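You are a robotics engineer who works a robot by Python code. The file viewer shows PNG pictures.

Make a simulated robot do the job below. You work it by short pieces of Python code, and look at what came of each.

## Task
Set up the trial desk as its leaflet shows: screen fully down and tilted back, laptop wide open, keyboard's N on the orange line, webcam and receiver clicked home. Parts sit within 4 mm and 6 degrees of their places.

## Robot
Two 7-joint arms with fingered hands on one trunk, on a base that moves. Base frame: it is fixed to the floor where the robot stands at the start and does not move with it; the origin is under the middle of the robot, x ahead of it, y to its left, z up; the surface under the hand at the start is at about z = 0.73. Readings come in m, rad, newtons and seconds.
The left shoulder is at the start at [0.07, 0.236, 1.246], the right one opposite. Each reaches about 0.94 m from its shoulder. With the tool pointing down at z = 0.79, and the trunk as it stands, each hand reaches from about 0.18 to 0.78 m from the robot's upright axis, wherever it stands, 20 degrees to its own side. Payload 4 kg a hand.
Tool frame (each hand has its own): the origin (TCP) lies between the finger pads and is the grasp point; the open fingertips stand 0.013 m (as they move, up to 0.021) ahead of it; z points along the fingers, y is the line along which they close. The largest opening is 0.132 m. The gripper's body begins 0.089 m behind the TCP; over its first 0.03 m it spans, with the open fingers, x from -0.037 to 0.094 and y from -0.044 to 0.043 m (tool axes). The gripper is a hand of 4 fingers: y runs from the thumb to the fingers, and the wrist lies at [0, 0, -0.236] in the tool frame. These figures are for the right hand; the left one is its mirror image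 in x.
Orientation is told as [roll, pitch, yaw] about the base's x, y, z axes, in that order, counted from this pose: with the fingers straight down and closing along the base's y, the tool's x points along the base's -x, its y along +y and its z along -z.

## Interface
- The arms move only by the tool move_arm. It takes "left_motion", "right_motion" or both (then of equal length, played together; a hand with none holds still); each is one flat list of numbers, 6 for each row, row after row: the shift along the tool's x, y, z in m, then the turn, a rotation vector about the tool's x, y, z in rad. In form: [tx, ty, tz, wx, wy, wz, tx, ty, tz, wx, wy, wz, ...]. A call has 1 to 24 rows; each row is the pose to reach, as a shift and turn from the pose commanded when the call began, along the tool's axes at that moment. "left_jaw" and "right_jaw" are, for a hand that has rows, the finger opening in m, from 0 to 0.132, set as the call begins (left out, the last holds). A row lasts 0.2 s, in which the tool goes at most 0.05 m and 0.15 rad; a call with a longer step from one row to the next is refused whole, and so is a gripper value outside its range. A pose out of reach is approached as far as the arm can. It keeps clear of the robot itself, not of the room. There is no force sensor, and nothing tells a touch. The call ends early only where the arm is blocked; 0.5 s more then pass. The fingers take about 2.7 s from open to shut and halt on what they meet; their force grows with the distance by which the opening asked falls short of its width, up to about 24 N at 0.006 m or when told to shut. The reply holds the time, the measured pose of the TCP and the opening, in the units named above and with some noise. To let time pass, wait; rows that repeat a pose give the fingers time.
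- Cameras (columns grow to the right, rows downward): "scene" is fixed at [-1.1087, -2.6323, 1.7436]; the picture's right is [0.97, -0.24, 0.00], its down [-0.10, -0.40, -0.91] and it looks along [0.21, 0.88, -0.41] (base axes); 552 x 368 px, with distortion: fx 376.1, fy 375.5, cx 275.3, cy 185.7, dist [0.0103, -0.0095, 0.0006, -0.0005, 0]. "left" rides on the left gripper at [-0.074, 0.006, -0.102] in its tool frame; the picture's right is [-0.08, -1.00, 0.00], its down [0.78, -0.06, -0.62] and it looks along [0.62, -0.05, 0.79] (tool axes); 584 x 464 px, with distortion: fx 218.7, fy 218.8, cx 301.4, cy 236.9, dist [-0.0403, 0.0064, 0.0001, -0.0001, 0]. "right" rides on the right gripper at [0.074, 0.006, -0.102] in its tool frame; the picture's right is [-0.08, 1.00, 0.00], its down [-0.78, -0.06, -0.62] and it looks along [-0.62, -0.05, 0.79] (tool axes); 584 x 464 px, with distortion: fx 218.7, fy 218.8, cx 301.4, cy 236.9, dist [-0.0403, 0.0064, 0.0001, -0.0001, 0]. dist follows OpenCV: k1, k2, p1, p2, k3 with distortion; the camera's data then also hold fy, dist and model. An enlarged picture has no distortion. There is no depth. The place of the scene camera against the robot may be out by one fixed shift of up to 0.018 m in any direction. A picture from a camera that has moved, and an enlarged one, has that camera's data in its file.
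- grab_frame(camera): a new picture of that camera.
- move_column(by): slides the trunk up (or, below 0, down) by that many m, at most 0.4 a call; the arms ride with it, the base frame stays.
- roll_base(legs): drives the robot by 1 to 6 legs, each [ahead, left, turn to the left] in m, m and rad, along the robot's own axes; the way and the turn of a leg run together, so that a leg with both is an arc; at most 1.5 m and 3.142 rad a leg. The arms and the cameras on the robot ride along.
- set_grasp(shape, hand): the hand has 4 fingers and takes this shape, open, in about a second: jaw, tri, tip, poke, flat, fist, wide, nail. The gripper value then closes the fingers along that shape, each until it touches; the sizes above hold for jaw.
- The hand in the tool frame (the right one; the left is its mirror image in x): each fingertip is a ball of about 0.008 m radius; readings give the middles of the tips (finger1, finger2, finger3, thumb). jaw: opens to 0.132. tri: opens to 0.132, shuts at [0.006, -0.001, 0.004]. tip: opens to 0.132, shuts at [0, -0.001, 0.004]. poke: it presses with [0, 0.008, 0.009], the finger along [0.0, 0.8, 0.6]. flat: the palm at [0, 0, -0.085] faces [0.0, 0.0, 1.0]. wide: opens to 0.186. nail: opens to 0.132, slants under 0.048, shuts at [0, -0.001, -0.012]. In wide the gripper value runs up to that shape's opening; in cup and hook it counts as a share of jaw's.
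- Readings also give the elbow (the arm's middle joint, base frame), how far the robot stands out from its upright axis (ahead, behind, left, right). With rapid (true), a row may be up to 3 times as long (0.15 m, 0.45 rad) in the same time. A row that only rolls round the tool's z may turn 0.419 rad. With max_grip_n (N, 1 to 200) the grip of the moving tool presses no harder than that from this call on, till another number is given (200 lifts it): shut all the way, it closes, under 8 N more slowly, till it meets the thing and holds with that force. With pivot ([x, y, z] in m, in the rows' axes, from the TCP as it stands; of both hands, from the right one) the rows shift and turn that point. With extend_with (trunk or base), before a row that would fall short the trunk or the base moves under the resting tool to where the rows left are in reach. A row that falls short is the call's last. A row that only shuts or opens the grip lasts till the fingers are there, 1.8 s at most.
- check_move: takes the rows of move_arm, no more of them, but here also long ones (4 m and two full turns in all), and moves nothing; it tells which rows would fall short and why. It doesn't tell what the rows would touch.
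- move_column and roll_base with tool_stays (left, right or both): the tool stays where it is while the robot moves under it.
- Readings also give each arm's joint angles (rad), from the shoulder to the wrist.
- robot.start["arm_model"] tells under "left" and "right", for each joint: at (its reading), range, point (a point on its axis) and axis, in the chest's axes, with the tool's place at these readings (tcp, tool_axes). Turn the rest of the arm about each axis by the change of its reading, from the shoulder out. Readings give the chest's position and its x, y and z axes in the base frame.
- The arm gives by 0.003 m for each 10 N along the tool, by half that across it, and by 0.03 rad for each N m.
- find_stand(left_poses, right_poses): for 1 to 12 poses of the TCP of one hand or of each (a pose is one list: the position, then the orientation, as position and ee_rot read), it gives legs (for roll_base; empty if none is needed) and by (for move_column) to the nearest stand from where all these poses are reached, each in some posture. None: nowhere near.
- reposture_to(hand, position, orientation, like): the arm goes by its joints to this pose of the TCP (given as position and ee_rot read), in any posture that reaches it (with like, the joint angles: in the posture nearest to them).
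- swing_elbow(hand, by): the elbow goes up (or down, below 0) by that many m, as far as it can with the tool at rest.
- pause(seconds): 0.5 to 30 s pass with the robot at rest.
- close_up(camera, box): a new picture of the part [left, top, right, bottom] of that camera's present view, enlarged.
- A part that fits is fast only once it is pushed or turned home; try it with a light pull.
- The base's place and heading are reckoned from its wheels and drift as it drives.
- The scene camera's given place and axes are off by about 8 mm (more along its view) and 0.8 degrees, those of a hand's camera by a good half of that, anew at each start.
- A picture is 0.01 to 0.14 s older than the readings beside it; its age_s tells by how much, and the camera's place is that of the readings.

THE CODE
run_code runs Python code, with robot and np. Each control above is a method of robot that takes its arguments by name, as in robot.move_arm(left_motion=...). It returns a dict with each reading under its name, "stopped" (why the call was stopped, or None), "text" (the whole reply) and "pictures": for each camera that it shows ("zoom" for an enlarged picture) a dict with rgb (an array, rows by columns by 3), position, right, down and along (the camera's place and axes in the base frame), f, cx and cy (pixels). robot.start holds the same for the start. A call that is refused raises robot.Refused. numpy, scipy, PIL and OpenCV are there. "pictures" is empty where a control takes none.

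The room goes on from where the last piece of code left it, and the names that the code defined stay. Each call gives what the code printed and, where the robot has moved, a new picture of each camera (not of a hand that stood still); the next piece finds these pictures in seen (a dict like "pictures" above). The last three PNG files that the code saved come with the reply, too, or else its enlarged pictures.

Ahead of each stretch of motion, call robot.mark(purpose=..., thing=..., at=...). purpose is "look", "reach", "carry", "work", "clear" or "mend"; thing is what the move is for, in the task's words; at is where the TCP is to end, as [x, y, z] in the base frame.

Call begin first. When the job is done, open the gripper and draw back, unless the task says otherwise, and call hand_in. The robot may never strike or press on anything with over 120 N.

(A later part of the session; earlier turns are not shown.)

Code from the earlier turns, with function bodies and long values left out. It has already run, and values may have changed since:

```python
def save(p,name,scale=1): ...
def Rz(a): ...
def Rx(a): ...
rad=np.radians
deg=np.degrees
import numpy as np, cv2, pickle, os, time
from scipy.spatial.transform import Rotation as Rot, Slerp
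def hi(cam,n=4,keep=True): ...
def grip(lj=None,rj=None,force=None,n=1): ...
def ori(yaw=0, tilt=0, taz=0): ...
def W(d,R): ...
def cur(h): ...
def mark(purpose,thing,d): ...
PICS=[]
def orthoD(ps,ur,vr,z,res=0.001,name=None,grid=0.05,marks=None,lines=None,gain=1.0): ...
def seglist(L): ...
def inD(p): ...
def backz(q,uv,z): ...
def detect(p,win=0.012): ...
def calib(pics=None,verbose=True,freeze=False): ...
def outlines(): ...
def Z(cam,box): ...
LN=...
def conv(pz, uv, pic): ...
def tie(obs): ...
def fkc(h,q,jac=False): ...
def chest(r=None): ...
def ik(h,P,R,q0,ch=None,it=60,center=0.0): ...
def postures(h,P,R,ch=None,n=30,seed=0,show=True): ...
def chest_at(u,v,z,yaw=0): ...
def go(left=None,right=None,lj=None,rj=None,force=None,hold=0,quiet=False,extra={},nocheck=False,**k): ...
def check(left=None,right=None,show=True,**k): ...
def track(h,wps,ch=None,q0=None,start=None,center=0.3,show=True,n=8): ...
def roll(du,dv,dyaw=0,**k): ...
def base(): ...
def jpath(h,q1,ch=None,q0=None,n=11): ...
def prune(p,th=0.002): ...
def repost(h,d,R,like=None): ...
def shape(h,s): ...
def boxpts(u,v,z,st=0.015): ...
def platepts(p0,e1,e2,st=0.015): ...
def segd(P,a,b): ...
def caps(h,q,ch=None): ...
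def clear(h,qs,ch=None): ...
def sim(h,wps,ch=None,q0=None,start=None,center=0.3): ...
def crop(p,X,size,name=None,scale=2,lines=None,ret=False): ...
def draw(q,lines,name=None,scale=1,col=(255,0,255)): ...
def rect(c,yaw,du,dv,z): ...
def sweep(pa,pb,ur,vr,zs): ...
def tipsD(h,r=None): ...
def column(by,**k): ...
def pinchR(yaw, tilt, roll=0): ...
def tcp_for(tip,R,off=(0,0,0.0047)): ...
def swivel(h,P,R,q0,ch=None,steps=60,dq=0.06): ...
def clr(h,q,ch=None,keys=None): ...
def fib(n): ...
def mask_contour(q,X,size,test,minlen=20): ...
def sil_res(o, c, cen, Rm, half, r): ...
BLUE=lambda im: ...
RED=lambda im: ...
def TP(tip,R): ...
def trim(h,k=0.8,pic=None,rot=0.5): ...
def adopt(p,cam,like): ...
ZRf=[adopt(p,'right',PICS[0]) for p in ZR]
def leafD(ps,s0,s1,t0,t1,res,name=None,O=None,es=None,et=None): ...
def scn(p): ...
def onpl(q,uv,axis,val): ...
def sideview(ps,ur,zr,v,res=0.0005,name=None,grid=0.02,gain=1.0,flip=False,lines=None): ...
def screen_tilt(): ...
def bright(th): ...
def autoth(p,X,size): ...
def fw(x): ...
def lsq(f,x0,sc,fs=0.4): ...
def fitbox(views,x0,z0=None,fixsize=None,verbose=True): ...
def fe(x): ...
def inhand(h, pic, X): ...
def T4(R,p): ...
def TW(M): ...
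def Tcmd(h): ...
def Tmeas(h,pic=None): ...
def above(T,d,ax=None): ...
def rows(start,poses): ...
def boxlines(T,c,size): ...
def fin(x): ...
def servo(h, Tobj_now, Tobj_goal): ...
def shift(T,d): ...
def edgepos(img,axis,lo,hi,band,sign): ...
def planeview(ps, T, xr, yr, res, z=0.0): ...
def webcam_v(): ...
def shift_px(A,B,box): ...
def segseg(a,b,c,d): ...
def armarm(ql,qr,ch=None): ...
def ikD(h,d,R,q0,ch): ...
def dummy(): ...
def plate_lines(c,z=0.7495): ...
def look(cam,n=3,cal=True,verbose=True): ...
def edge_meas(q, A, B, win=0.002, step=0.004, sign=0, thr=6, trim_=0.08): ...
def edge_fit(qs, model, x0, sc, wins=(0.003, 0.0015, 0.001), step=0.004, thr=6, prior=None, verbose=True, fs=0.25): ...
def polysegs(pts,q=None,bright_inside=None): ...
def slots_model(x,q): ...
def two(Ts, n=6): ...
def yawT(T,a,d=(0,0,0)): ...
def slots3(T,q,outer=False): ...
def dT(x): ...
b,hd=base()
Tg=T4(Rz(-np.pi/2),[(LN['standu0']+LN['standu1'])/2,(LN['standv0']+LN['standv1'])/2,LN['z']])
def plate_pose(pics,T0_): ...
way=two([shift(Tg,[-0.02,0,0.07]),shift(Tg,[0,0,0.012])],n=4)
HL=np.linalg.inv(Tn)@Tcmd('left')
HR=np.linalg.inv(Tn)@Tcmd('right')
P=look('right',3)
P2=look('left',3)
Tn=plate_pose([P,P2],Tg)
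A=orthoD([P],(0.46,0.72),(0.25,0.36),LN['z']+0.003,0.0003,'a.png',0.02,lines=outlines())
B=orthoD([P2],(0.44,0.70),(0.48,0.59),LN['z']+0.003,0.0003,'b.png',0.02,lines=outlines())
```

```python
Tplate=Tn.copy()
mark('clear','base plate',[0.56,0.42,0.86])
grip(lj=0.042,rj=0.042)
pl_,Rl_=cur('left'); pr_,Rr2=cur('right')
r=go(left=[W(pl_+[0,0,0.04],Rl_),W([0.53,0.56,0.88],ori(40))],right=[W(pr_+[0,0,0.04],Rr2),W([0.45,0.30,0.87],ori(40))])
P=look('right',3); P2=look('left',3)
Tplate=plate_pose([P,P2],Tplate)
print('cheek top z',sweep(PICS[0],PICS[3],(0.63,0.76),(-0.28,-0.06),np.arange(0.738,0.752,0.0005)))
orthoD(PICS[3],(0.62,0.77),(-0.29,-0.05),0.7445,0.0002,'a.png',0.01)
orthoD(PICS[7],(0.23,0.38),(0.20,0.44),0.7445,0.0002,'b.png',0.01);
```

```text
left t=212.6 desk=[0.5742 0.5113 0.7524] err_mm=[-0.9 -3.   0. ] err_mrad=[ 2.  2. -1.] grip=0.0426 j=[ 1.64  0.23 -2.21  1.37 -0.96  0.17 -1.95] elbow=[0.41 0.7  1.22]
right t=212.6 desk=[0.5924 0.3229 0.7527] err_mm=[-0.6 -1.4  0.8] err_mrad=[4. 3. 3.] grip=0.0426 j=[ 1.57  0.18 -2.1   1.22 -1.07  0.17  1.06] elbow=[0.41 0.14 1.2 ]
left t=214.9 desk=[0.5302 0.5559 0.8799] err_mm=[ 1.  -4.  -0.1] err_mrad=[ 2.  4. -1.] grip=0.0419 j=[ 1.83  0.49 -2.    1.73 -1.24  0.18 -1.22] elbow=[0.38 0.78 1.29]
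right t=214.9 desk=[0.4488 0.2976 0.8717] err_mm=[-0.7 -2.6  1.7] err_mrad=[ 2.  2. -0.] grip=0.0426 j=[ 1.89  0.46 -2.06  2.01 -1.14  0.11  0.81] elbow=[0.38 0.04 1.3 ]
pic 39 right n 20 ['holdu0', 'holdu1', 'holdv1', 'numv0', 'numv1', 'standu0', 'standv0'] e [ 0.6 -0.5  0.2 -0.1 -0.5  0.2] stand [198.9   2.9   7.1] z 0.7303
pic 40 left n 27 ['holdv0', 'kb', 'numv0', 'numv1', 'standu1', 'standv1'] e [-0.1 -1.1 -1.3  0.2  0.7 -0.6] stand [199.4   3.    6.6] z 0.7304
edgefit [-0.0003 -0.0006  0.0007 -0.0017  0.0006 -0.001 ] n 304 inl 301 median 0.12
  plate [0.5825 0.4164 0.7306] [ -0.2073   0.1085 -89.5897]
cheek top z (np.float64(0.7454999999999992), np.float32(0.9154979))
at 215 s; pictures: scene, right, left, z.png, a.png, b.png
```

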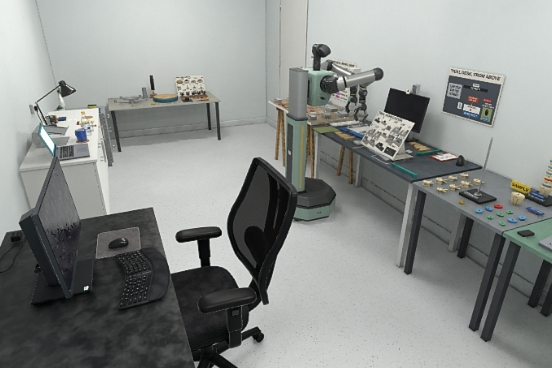

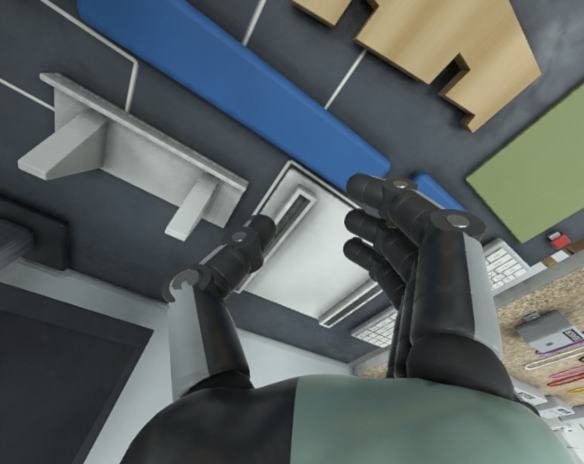

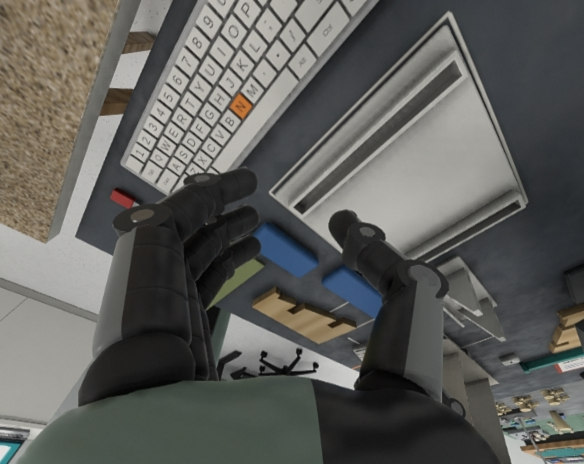

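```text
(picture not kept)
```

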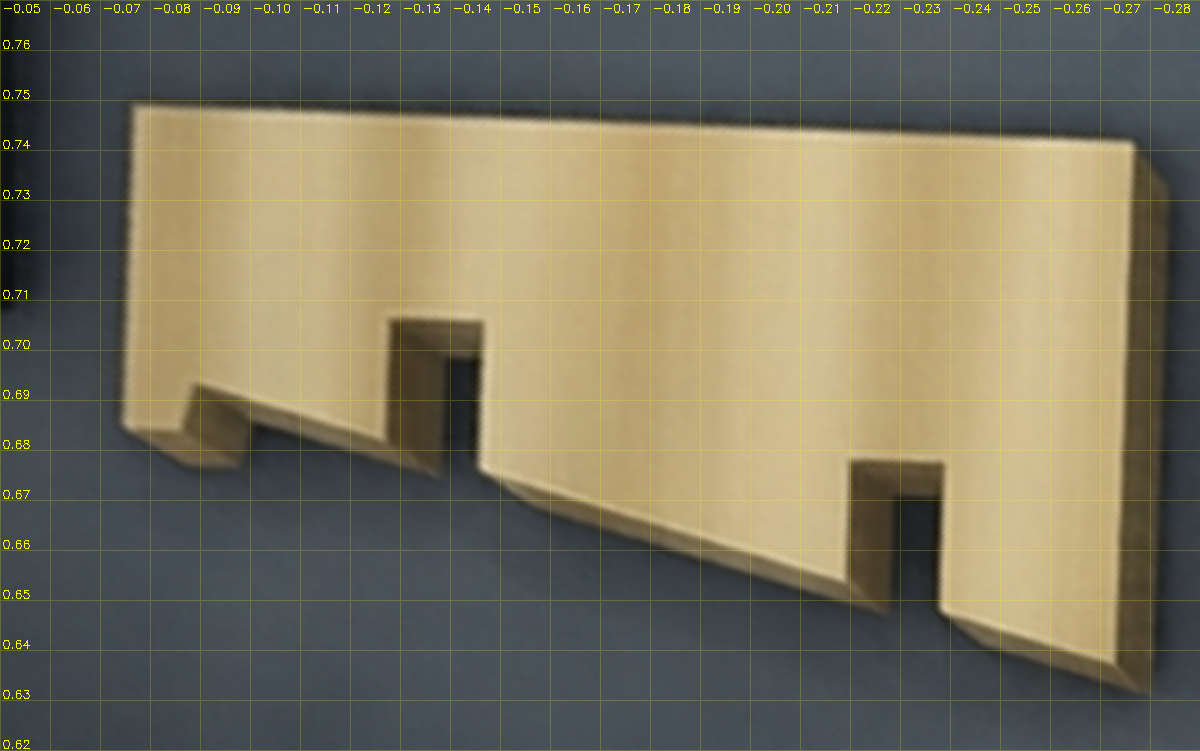

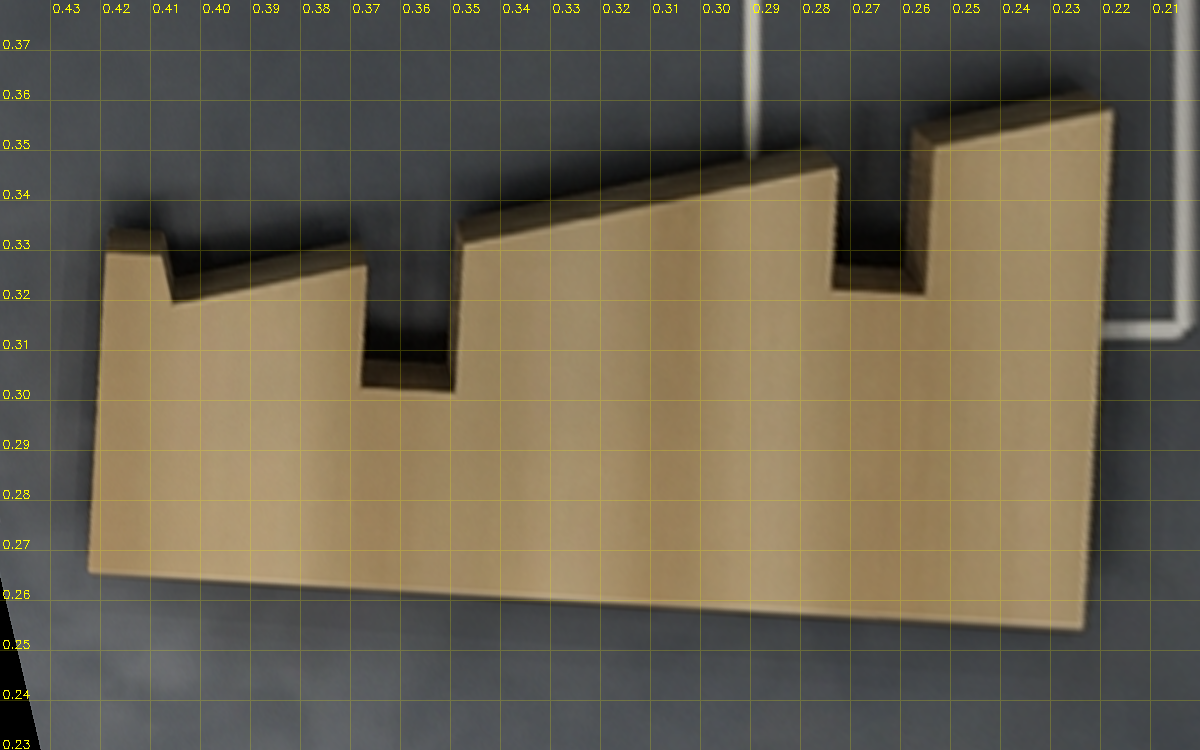

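```python
import inspect
names=['W','ori','pinchR','tcp_for','TP','go','check','grip','shape','column','roll','base','cur','trim','resync','repost','mark','tipsD','report','T4','TW','Tcmd','Tmeas','shift','above','yawT','dT','servo','two','sim','track','clear','postures','ikD','chest_at','armarm','look','hi','Z','fixed','scn','orthoD','outlines','sideview','planeview','crop','draw','boxlines','rect','proj','tri','onz','onpl','S','sweep','mask_contour','fitbox','sil_res','lsq','edge_fit','polysegs','shift_px','screen_tilt','leafD','save','dummy','slots3','plate_pose']
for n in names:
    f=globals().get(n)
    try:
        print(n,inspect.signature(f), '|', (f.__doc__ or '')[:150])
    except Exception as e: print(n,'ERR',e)
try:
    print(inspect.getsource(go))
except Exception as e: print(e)
print(LN)
print(base())
```

```text
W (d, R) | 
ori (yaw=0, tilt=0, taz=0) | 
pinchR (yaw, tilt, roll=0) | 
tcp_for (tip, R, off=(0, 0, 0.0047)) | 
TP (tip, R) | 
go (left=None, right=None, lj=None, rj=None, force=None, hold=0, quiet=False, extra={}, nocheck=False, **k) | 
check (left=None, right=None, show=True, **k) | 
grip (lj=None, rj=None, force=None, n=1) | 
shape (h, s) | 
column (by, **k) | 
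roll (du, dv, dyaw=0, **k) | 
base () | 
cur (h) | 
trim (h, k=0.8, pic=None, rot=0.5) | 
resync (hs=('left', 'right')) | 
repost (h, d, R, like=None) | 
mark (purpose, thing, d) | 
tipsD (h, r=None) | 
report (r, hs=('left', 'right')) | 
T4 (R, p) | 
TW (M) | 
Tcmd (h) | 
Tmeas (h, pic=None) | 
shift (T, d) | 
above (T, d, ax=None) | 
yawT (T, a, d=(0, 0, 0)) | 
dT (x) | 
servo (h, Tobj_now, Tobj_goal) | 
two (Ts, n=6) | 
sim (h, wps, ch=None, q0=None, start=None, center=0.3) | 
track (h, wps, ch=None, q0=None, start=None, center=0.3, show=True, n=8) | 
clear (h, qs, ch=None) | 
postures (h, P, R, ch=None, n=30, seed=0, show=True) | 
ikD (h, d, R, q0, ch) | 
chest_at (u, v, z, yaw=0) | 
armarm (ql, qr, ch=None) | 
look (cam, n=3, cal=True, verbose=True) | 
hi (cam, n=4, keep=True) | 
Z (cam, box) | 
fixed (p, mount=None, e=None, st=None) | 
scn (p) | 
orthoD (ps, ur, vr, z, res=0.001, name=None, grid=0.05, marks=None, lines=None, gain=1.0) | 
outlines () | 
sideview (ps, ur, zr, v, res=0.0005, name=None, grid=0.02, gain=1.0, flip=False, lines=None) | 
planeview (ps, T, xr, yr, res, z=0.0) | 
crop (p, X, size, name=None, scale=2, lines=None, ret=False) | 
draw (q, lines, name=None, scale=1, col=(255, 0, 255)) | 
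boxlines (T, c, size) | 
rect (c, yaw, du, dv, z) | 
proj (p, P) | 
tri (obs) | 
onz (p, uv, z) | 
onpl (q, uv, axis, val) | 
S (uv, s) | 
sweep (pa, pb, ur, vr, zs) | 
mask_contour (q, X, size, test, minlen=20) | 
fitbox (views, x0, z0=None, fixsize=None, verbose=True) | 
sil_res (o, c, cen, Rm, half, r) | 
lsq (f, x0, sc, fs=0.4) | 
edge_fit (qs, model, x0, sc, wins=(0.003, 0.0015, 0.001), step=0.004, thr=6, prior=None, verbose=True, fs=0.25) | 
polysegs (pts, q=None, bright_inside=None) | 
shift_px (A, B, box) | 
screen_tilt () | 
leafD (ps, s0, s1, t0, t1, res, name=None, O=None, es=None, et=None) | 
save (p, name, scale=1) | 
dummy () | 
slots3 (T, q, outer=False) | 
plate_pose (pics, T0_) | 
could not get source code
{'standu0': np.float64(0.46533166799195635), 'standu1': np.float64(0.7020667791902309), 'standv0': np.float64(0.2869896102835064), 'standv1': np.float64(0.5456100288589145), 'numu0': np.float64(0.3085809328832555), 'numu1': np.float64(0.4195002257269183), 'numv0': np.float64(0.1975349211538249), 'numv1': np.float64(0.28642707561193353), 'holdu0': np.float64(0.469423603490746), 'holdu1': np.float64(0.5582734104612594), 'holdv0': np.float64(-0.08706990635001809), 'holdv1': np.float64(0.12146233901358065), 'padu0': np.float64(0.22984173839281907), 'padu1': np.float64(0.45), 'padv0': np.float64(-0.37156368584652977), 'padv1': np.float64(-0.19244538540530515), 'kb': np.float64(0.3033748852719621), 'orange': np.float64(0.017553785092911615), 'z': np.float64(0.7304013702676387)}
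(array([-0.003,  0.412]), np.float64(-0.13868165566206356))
at 215 s; pictures: none, as the robot has not moved
```

```python
pl=look('left'); pr=look('right')
print(len(PICS), type(pl), pl.keys())
print(cur('left')); print(cur('right'))
import dis
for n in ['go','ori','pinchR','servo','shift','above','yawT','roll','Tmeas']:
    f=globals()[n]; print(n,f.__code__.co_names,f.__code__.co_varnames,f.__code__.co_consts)
save(pl,'a.png',0.7); save(pr,'b.png',0.7)
ps=hi('scene'); save(ps,'c.png',0.7)
```

```text
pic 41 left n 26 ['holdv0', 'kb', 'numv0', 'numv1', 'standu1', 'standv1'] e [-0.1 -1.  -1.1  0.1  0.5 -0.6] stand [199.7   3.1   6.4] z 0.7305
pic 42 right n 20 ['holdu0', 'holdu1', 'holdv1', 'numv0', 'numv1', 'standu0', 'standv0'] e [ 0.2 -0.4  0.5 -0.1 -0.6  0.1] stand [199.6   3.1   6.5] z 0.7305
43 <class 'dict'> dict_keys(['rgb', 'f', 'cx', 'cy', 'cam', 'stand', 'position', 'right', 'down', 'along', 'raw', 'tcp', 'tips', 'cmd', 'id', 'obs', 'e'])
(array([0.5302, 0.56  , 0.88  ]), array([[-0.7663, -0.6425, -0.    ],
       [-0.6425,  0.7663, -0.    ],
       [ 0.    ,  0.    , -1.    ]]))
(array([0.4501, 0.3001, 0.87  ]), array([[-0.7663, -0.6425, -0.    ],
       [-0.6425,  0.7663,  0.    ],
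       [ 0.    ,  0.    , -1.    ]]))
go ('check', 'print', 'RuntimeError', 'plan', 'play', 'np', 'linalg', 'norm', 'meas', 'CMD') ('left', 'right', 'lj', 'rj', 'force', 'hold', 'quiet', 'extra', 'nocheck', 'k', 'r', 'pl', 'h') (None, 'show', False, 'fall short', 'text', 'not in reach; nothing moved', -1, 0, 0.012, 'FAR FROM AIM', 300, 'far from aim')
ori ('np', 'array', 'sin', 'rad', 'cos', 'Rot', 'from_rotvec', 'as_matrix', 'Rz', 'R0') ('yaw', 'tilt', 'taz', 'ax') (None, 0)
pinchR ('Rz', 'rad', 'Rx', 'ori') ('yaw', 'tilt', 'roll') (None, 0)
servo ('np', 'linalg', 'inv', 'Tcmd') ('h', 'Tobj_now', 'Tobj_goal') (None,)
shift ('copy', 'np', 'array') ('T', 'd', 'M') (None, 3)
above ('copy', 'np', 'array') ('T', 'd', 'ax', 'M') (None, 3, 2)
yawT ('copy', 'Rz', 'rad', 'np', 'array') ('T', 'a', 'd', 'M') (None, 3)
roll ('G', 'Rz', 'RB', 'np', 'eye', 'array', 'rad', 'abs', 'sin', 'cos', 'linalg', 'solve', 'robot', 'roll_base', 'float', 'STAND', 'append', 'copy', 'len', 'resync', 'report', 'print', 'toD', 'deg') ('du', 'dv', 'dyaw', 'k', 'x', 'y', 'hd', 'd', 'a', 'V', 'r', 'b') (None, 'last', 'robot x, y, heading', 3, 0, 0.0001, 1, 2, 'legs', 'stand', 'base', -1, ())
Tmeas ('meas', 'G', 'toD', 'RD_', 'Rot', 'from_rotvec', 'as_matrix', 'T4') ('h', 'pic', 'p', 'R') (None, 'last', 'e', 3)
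at 215 s; pictures: a.png, b.png, c.png
```

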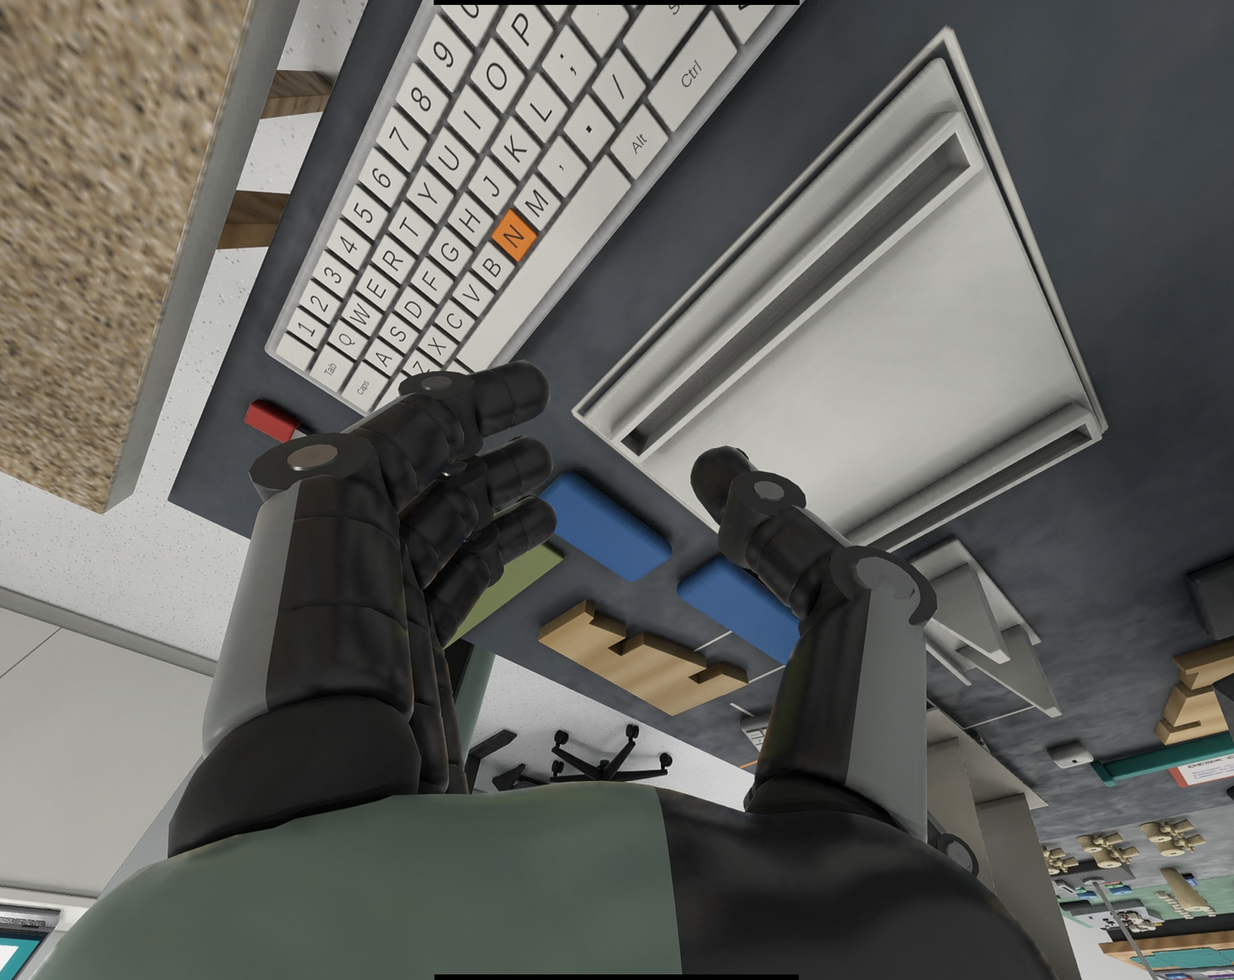

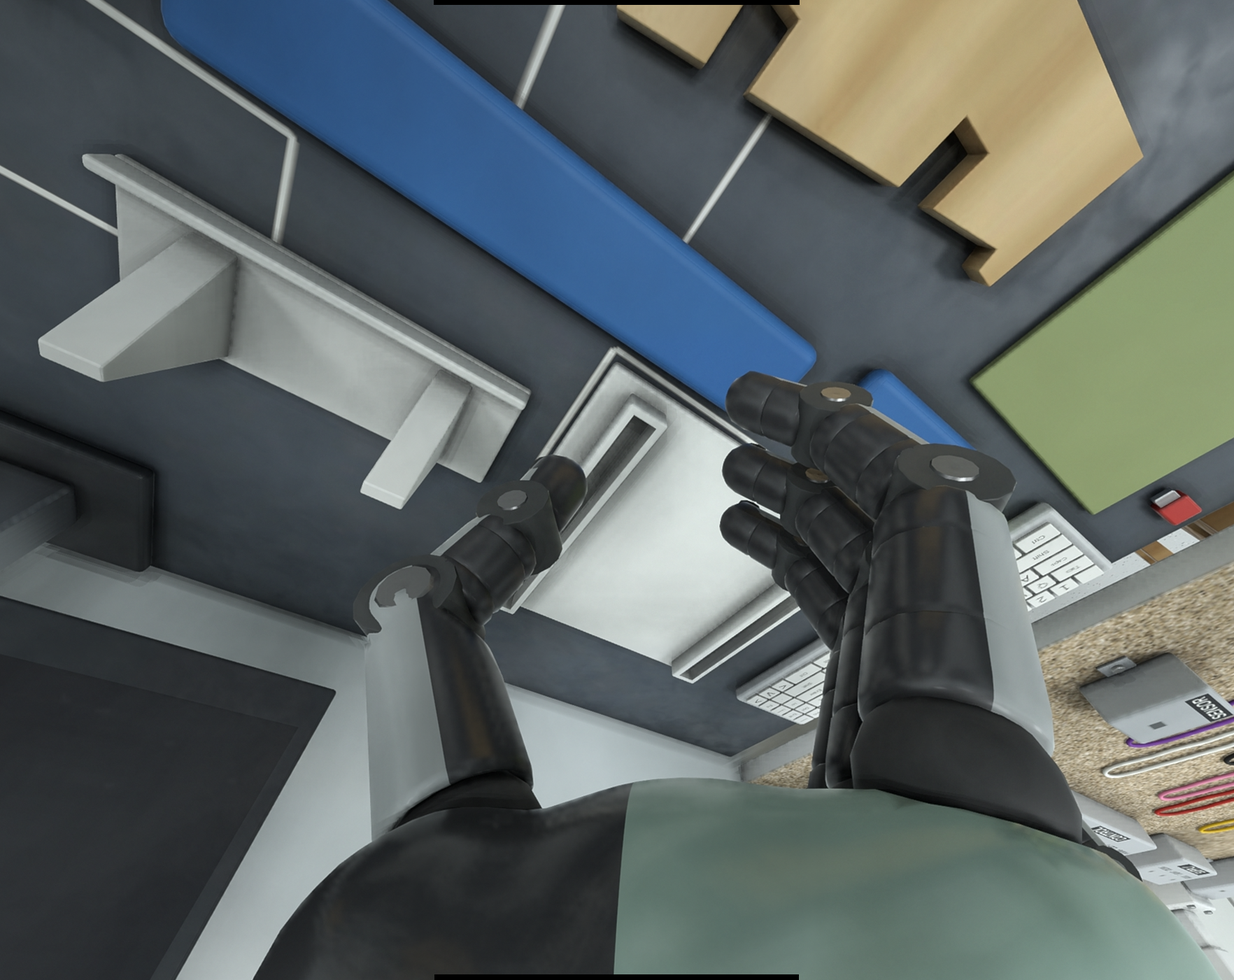

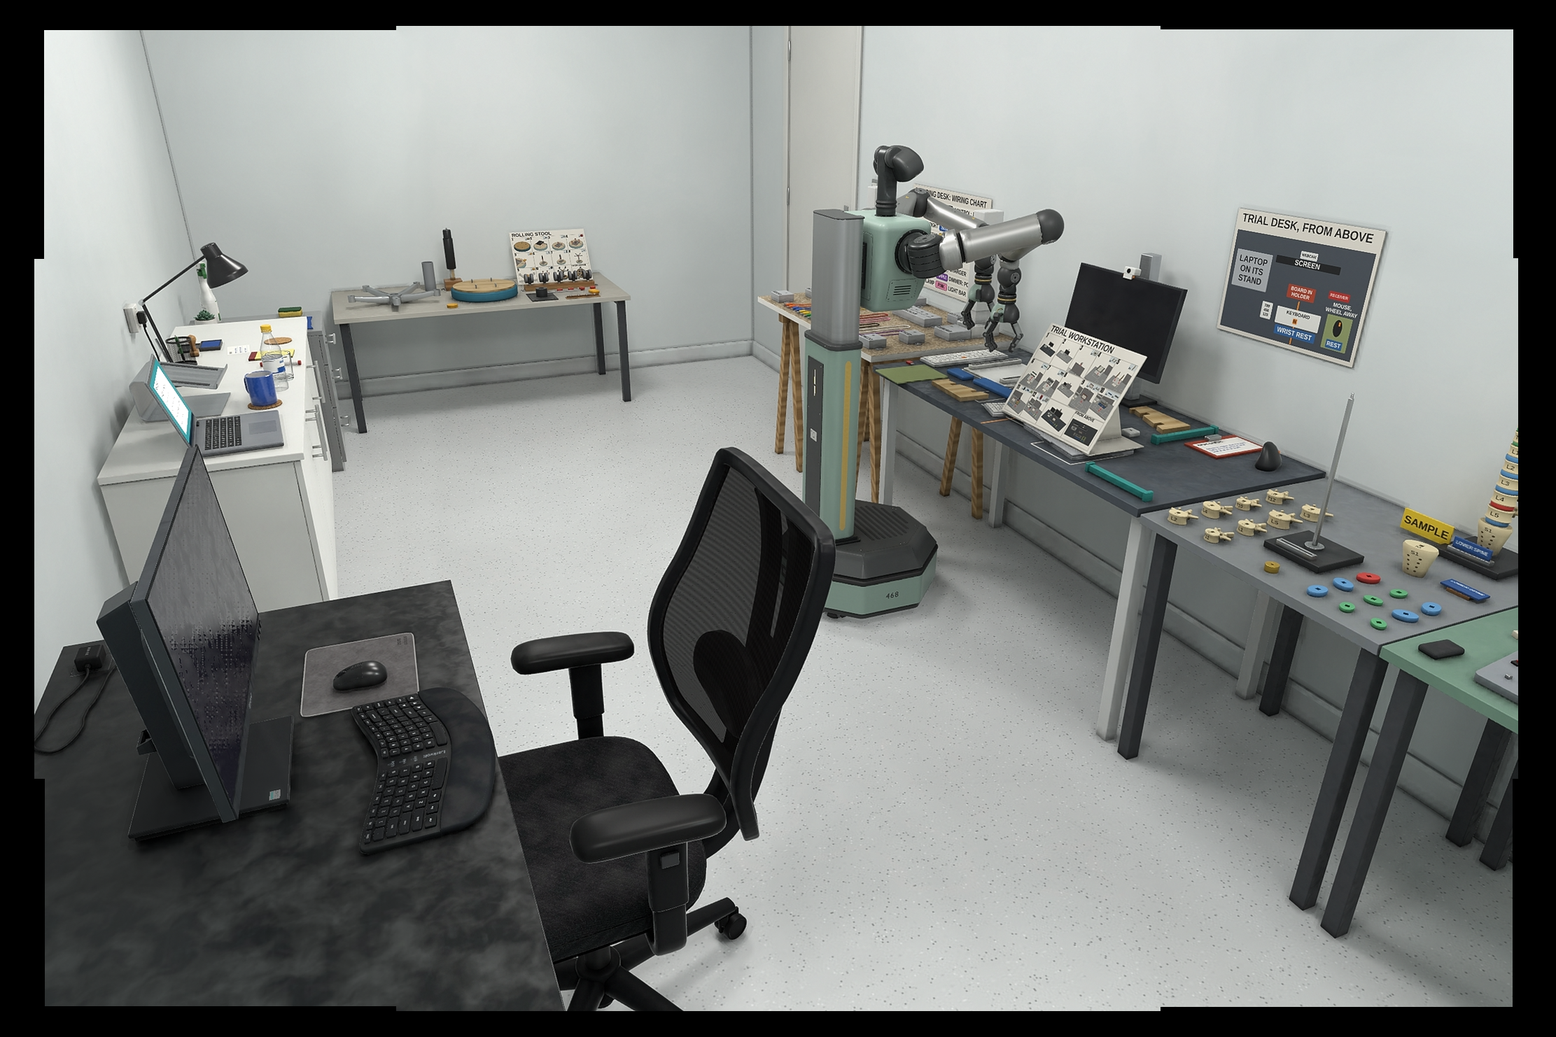

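```python
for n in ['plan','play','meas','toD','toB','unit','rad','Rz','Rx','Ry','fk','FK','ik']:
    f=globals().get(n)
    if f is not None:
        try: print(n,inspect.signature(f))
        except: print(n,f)
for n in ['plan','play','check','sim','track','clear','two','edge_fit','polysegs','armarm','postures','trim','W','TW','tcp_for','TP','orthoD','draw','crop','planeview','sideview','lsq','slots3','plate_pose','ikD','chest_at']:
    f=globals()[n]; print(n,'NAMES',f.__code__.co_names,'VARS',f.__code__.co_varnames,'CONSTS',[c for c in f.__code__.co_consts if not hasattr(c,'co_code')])
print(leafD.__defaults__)
leafD(ZRf,0.0,0.42,0.0,0.30,0.0003,'a.png')
orthoD([pr],(0.2,0.72),(0.05,0.6),0.745,0.0005,'b.png',grid=0.05)
```

```text
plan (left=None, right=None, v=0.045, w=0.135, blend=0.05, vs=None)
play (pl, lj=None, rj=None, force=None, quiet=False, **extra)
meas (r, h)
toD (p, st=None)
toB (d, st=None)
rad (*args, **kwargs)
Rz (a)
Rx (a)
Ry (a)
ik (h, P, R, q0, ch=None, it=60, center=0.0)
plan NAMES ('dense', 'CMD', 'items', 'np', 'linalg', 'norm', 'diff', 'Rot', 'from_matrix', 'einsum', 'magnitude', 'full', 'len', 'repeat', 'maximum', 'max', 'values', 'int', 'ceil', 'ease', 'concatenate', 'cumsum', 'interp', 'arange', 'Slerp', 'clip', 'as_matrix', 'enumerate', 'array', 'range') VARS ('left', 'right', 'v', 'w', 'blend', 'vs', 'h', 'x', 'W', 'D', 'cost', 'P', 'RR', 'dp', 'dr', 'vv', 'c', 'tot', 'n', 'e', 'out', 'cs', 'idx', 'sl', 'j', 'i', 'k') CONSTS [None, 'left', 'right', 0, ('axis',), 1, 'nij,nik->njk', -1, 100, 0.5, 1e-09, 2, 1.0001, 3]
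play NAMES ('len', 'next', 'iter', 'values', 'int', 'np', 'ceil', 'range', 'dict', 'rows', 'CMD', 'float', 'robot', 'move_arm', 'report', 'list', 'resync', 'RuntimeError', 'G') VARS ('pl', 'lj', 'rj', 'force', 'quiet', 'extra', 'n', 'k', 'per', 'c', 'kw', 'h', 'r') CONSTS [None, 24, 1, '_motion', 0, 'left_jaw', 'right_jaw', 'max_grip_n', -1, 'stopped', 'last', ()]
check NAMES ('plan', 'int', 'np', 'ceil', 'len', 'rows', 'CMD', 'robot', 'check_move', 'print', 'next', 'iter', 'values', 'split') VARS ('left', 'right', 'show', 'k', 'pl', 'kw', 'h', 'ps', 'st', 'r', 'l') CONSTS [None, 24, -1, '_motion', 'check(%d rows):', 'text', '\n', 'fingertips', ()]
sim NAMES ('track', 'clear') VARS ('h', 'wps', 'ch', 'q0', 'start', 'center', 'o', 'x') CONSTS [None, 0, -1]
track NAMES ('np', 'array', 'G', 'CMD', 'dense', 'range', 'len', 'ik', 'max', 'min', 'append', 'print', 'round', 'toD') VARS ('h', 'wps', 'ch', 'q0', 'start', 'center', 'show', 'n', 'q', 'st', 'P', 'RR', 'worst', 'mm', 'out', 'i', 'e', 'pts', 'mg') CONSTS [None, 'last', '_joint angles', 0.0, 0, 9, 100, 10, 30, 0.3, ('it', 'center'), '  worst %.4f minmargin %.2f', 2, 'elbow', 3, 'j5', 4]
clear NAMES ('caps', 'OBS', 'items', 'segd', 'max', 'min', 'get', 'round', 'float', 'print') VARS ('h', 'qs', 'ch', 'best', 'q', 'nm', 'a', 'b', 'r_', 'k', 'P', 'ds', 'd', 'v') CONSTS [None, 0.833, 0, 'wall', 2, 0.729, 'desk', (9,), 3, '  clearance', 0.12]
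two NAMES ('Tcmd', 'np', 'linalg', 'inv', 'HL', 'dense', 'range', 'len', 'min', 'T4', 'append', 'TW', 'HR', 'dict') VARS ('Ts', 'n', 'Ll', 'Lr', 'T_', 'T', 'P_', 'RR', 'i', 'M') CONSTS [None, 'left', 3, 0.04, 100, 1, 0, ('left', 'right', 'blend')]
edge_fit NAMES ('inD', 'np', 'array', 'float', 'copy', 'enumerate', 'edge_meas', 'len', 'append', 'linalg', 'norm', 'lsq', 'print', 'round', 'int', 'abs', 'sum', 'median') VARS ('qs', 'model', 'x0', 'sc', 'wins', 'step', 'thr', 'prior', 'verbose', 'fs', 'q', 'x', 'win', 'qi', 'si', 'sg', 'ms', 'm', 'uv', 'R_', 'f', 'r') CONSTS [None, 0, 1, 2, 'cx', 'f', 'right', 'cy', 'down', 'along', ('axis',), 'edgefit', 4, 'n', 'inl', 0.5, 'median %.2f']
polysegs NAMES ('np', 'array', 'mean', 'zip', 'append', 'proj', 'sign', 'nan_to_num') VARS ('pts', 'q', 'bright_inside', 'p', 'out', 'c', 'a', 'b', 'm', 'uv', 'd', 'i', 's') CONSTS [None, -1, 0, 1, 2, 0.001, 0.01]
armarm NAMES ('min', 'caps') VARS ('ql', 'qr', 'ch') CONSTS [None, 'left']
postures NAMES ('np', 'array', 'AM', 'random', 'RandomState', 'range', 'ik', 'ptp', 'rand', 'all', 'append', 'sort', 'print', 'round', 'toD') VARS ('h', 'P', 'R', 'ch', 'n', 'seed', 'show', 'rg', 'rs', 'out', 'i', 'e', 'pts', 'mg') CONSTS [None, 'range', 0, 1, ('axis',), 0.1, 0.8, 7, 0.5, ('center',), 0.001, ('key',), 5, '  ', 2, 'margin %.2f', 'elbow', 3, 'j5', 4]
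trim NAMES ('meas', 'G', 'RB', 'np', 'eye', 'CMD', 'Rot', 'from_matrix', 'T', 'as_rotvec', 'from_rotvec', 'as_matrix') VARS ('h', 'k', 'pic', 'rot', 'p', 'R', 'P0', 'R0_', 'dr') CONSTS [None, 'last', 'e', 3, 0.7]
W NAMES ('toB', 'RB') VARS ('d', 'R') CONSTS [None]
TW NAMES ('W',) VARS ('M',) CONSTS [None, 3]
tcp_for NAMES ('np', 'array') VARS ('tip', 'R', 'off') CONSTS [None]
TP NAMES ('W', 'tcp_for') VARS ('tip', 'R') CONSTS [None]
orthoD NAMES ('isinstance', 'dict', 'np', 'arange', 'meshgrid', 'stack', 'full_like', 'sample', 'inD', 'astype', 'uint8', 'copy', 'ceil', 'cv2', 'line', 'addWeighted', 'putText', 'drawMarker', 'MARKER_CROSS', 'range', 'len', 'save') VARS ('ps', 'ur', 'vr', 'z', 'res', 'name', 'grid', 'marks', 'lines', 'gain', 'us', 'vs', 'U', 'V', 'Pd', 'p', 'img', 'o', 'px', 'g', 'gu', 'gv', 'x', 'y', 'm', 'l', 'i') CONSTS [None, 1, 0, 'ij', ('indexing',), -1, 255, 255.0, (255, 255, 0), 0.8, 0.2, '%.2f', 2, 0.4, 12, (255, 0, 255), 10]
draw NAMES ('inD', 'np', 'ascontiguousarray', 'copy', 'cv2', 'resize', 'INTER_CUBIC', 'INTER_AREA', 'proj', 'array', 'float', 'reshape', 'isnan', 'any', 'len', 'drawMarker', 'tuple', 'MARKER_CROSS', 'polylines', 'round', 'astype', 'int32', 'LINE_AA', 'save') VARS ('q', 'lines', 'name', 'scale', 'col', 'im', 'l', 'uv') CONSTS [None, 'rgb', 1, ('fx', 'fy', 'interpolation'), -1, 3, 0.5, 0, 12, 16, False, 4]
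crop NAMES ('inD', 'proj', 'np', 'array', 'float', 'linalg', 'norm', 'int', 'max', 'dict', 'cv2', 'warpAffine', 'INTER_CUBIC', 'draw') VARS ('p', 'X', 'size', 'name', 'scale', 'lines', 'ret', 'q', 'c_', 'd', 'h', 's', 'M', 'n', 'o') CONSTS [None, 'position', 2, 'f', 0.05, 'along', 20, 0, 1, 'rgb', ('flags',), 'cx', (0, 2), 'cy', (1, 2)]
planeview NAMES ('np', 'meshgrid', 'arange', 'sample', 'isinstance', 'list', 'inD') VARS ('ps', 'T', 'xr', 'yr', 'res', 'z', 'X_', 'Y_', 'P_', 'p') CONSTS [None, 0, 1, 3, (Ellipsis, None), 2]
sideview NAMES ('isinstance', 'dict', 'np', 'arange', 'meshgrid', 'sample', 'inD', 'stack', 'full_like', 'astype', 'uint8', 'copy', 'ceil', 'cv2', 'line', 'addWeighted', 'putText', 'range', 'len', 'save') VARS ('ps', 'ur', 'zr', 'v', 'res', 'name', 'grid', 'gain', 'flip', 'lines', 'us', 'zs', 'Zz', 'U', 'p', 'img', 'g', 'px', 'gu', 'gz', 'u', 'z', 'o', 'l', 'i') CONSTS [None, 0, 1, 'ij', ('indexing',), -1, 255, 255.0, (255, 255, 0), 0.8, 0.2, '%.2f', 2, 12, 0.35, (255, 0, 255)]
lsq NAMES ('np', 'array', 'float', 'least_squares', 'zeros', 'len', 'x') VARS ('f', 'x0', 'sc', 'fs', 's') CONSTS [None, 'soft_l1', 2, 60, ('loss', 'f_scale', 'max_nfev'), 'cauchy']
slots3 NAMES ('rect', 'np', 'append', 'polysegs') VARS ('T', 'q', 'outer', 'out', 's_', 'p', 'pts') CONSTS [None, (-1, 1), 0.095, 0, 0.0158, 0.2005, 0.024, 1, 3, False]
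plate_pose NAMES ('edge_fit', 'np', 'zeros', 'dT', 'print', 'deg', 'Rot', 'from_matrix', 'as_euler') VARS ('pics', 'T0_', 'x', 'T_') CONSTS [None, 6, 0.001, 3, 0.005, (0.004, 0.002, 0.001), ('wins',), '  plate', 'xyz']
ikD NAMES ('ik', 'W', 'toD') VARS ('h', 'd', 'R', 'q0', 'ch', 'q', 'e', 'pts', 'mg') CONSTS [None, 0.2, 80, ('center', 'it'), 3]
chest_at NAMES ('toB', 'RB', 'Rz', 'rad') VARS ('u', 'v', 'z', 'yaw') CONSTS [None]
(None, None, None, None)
at 215 s; pictures: a.png, b.png
```

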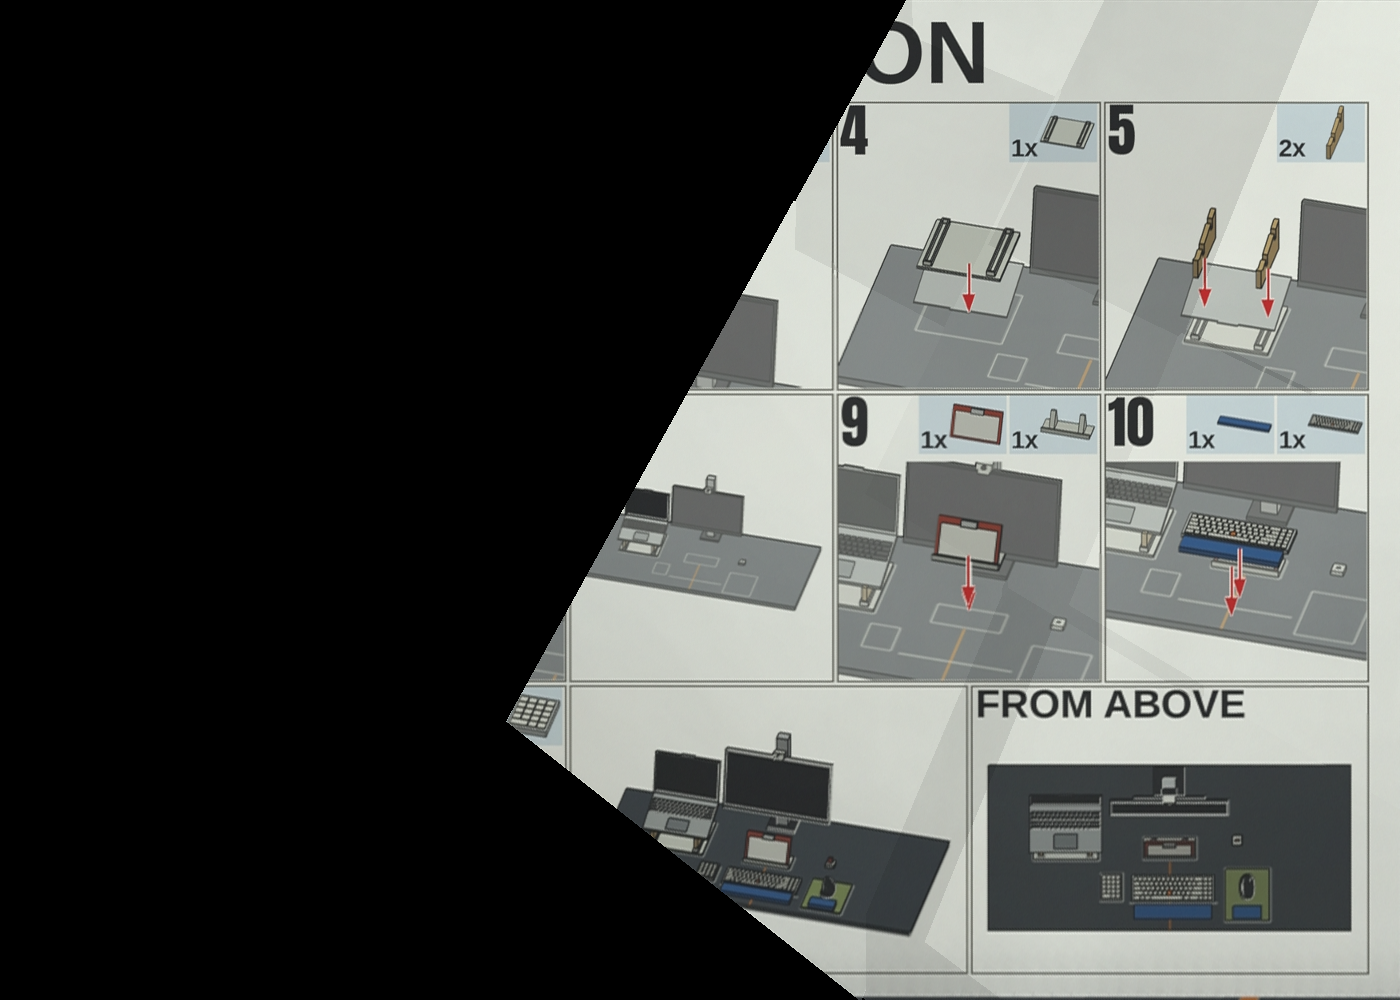

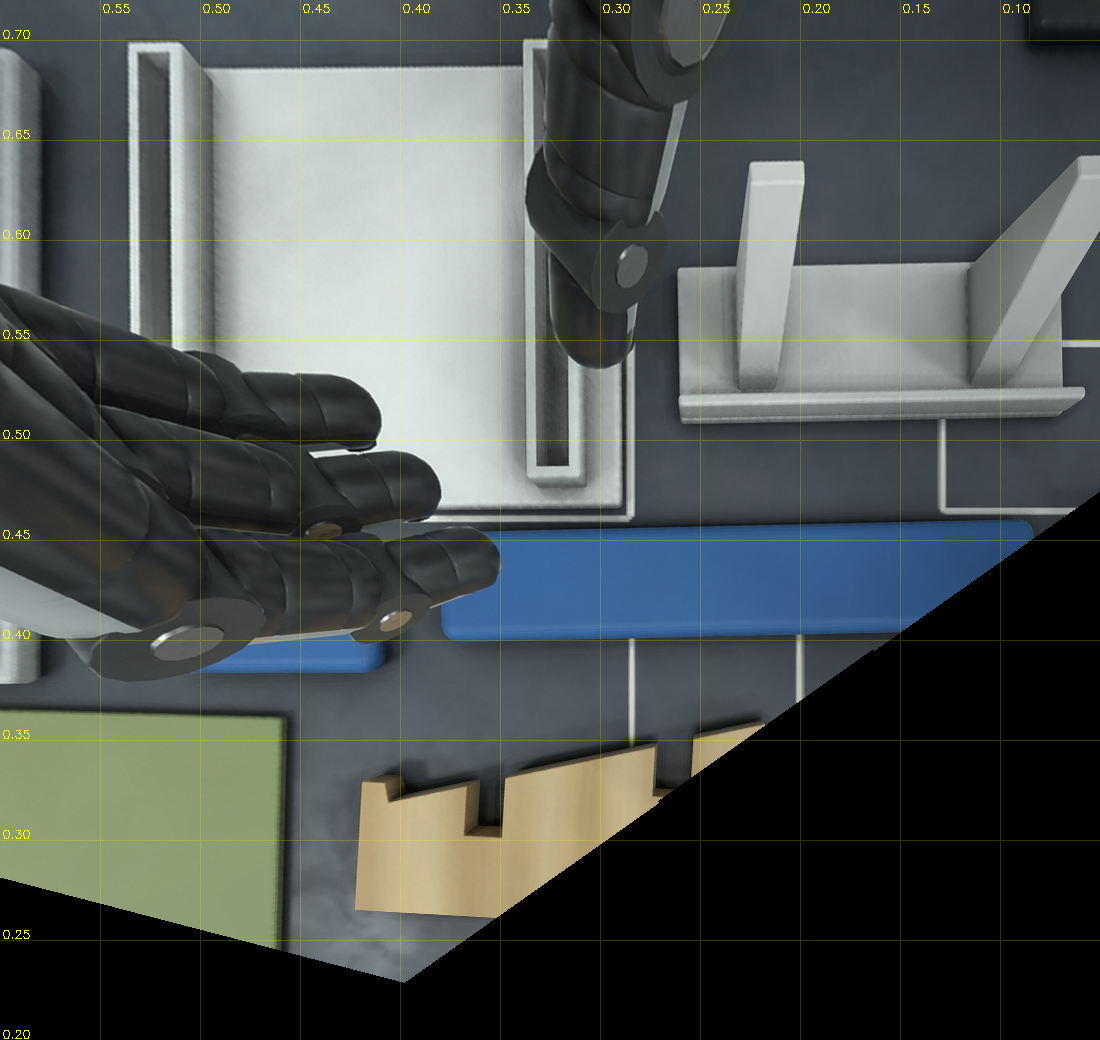

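```python
print(polysegs(np.array([[0.3,0.3,0.75],[0.4,0.3,0.75],[0.4,0.4,0.75],[0.3,0.3,0.75]]),inD(pr),True))
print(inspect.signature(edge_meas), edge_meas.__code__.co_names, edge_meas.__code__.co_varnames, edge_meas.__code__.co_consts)
def hC(x): return 0.0545+(x-0.014)*(0.104-0.0545)/0.186
CT=0.0142
PROF=np.array([(0,0),(0.2,0),(0.2,0.104),(0.164,hC(0.164)),(0.164,0.065),(0.1455,0.065),(0.1455,hC(0.1455)),(0.0715,hC(0.0715)),(0.0715,0.0405),(0.0525,0.0405),(0.0525,hC(0.0525)),(0.014,0.0545),(0.0115,0.064),(0,0.064)])
def frame(x,z,p):
    x=np.array(x,float);x/=np.linalg.norm(x);z=np.array(z,float);z-=x*(x@z);z/=np.linalg.norm(z)
    return T4(np.c_[x,np.cross(z,x),z],np.array(p,float))
Tc1=frame((-0.0113,-0.199,0),(1,0,0),(0.2655,0.4223,0.7374))
def ap(T,P): return (np.asarray(P,float)@T[:3,:3].T)+T[:3,3]
def cheeklines(T):
    out=[]
    for s in (-1,1):
        P=np.c_[PROF[:,0],np.full(len(PROF),s*CT/2),PROF[:,1]]
        out.append(ap(T,np.r_[P,P[:1]]))
    return out
crop(pr,ap(Tc1,(0.08,0,0.05)),0.2,'a.png',scale=1.2,lines=cheeklines(Tc1))
# grasps in cheek frame
Gg=T4(np.c_[(1,0,0),(0,0,-1),(0,1,0)],np.array([0.177,-0.0061,hC(0.177)/2]))
def Grec(flip): 
    s=-1 if flip else 1
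    return T4(np.c_[(-s,0,0),(0,s,0),(0,0,-1)],np.array([0.105,0,0.060]))
print(Tc1@Gg)
Tslot=lambda s: T4(Tplate[:3,:3]@Rz(rad(90)),ap(Tplate,(-s*0.095,-0.1,0.006)))
print(Tplate); print(Tslot(1))
for ang in (45,):
  for pos in [(0.38,0.41,0.84),(0.42,0.43,0.84)]:
    Th=T4(Rx(rad(-ang)),np.array(pos))
    print('---',ang,pos)
    g=Tc1@Gg
    sim('right',[TW(shift(g,(0,0,0.05))),TW(g),TW(shift(g,(0,0,0.06))),TW(Th@Gg)])
    for flip in (0,1):
        r=Th@Grec(flip); f=T4(np.eye(3),np.array([0.4825,0.511,0.736]))@Grec(flip)
        print('flip',flip)
        sim('left',[TW(r@T4(np.eye(3),np.array([0,0,-0.08]))),TW(r),TW(shift(f,(0,0,0.04))),TW(f)])
```

```text
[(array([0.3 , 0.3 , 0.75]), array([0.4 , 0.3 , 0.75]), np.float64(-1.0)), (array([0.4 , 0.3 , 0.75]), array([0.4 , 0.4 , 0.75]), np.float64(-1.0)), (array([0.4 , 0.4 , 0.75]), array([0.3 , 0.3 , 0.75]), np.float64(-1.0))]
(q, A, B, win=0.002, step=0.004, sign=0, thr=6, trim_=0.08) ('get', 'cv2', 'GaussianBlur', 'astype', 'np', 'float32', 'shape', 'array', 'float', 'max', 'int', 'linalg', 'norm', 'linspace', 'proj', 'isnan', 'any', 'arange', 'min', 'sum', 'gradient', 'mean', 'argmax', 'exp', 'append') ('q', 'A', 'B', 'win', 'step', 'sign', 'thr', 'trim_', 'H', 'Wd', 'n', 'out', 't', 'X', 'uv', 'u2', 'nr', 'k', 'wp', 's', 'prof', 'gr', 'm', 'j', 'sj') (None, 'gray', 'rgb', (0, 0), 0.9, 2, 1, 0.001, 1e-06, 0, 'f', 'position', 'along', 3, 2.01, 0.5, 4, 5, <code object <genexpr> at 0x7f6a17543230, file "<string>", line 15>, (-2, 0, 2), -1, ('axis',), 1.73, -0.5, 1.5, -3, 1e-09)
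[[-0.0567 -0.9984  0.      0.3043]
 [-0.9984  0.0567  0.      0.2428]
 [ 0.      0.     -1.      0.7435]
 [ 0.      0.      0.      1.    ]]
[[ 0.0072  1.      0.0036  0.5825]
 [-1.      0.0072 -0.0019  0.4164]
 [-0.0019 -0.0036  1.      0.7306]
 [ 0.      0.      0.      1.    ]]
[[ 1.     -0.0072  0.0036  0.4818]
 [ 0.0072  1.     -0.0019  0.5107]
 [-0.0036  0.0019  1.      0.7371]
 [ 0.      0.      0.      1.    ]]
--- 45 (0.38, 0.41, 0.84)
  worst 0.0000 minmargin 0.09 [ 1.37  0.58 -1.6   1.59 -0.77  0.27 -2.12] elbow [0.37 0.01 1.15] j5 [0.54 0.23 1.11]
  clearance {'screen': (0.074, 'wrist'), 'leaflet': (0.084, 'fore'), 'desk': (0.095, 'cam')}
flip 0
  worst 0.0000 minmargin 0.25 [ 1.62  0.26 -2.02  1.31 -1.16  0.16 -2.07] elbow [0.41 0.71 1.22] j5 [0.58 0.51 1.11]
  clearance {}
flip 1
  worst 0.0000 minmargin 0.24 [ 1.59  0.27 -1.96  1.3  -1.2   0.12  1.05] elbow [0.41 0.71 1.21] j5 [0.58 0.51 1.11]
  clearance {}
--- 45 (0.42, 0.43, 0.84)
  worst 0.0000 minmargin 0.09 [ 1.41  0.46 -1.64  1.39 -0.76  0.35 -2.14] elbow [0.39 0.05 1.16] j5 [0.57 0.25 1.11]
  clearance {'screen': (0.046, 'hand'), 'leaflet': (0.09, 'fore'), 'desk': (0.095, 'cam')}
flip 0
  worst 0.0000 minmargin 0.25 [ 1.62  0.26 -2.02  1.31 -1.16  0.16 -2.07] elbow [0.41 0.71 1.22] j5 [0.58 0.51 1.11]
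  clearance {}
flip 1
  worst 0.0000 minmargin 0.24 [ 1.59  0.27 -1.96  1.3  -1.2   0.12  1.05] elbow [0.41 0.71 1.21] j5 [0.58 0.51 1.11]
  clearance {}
at 215 s; pictures: a.png
```

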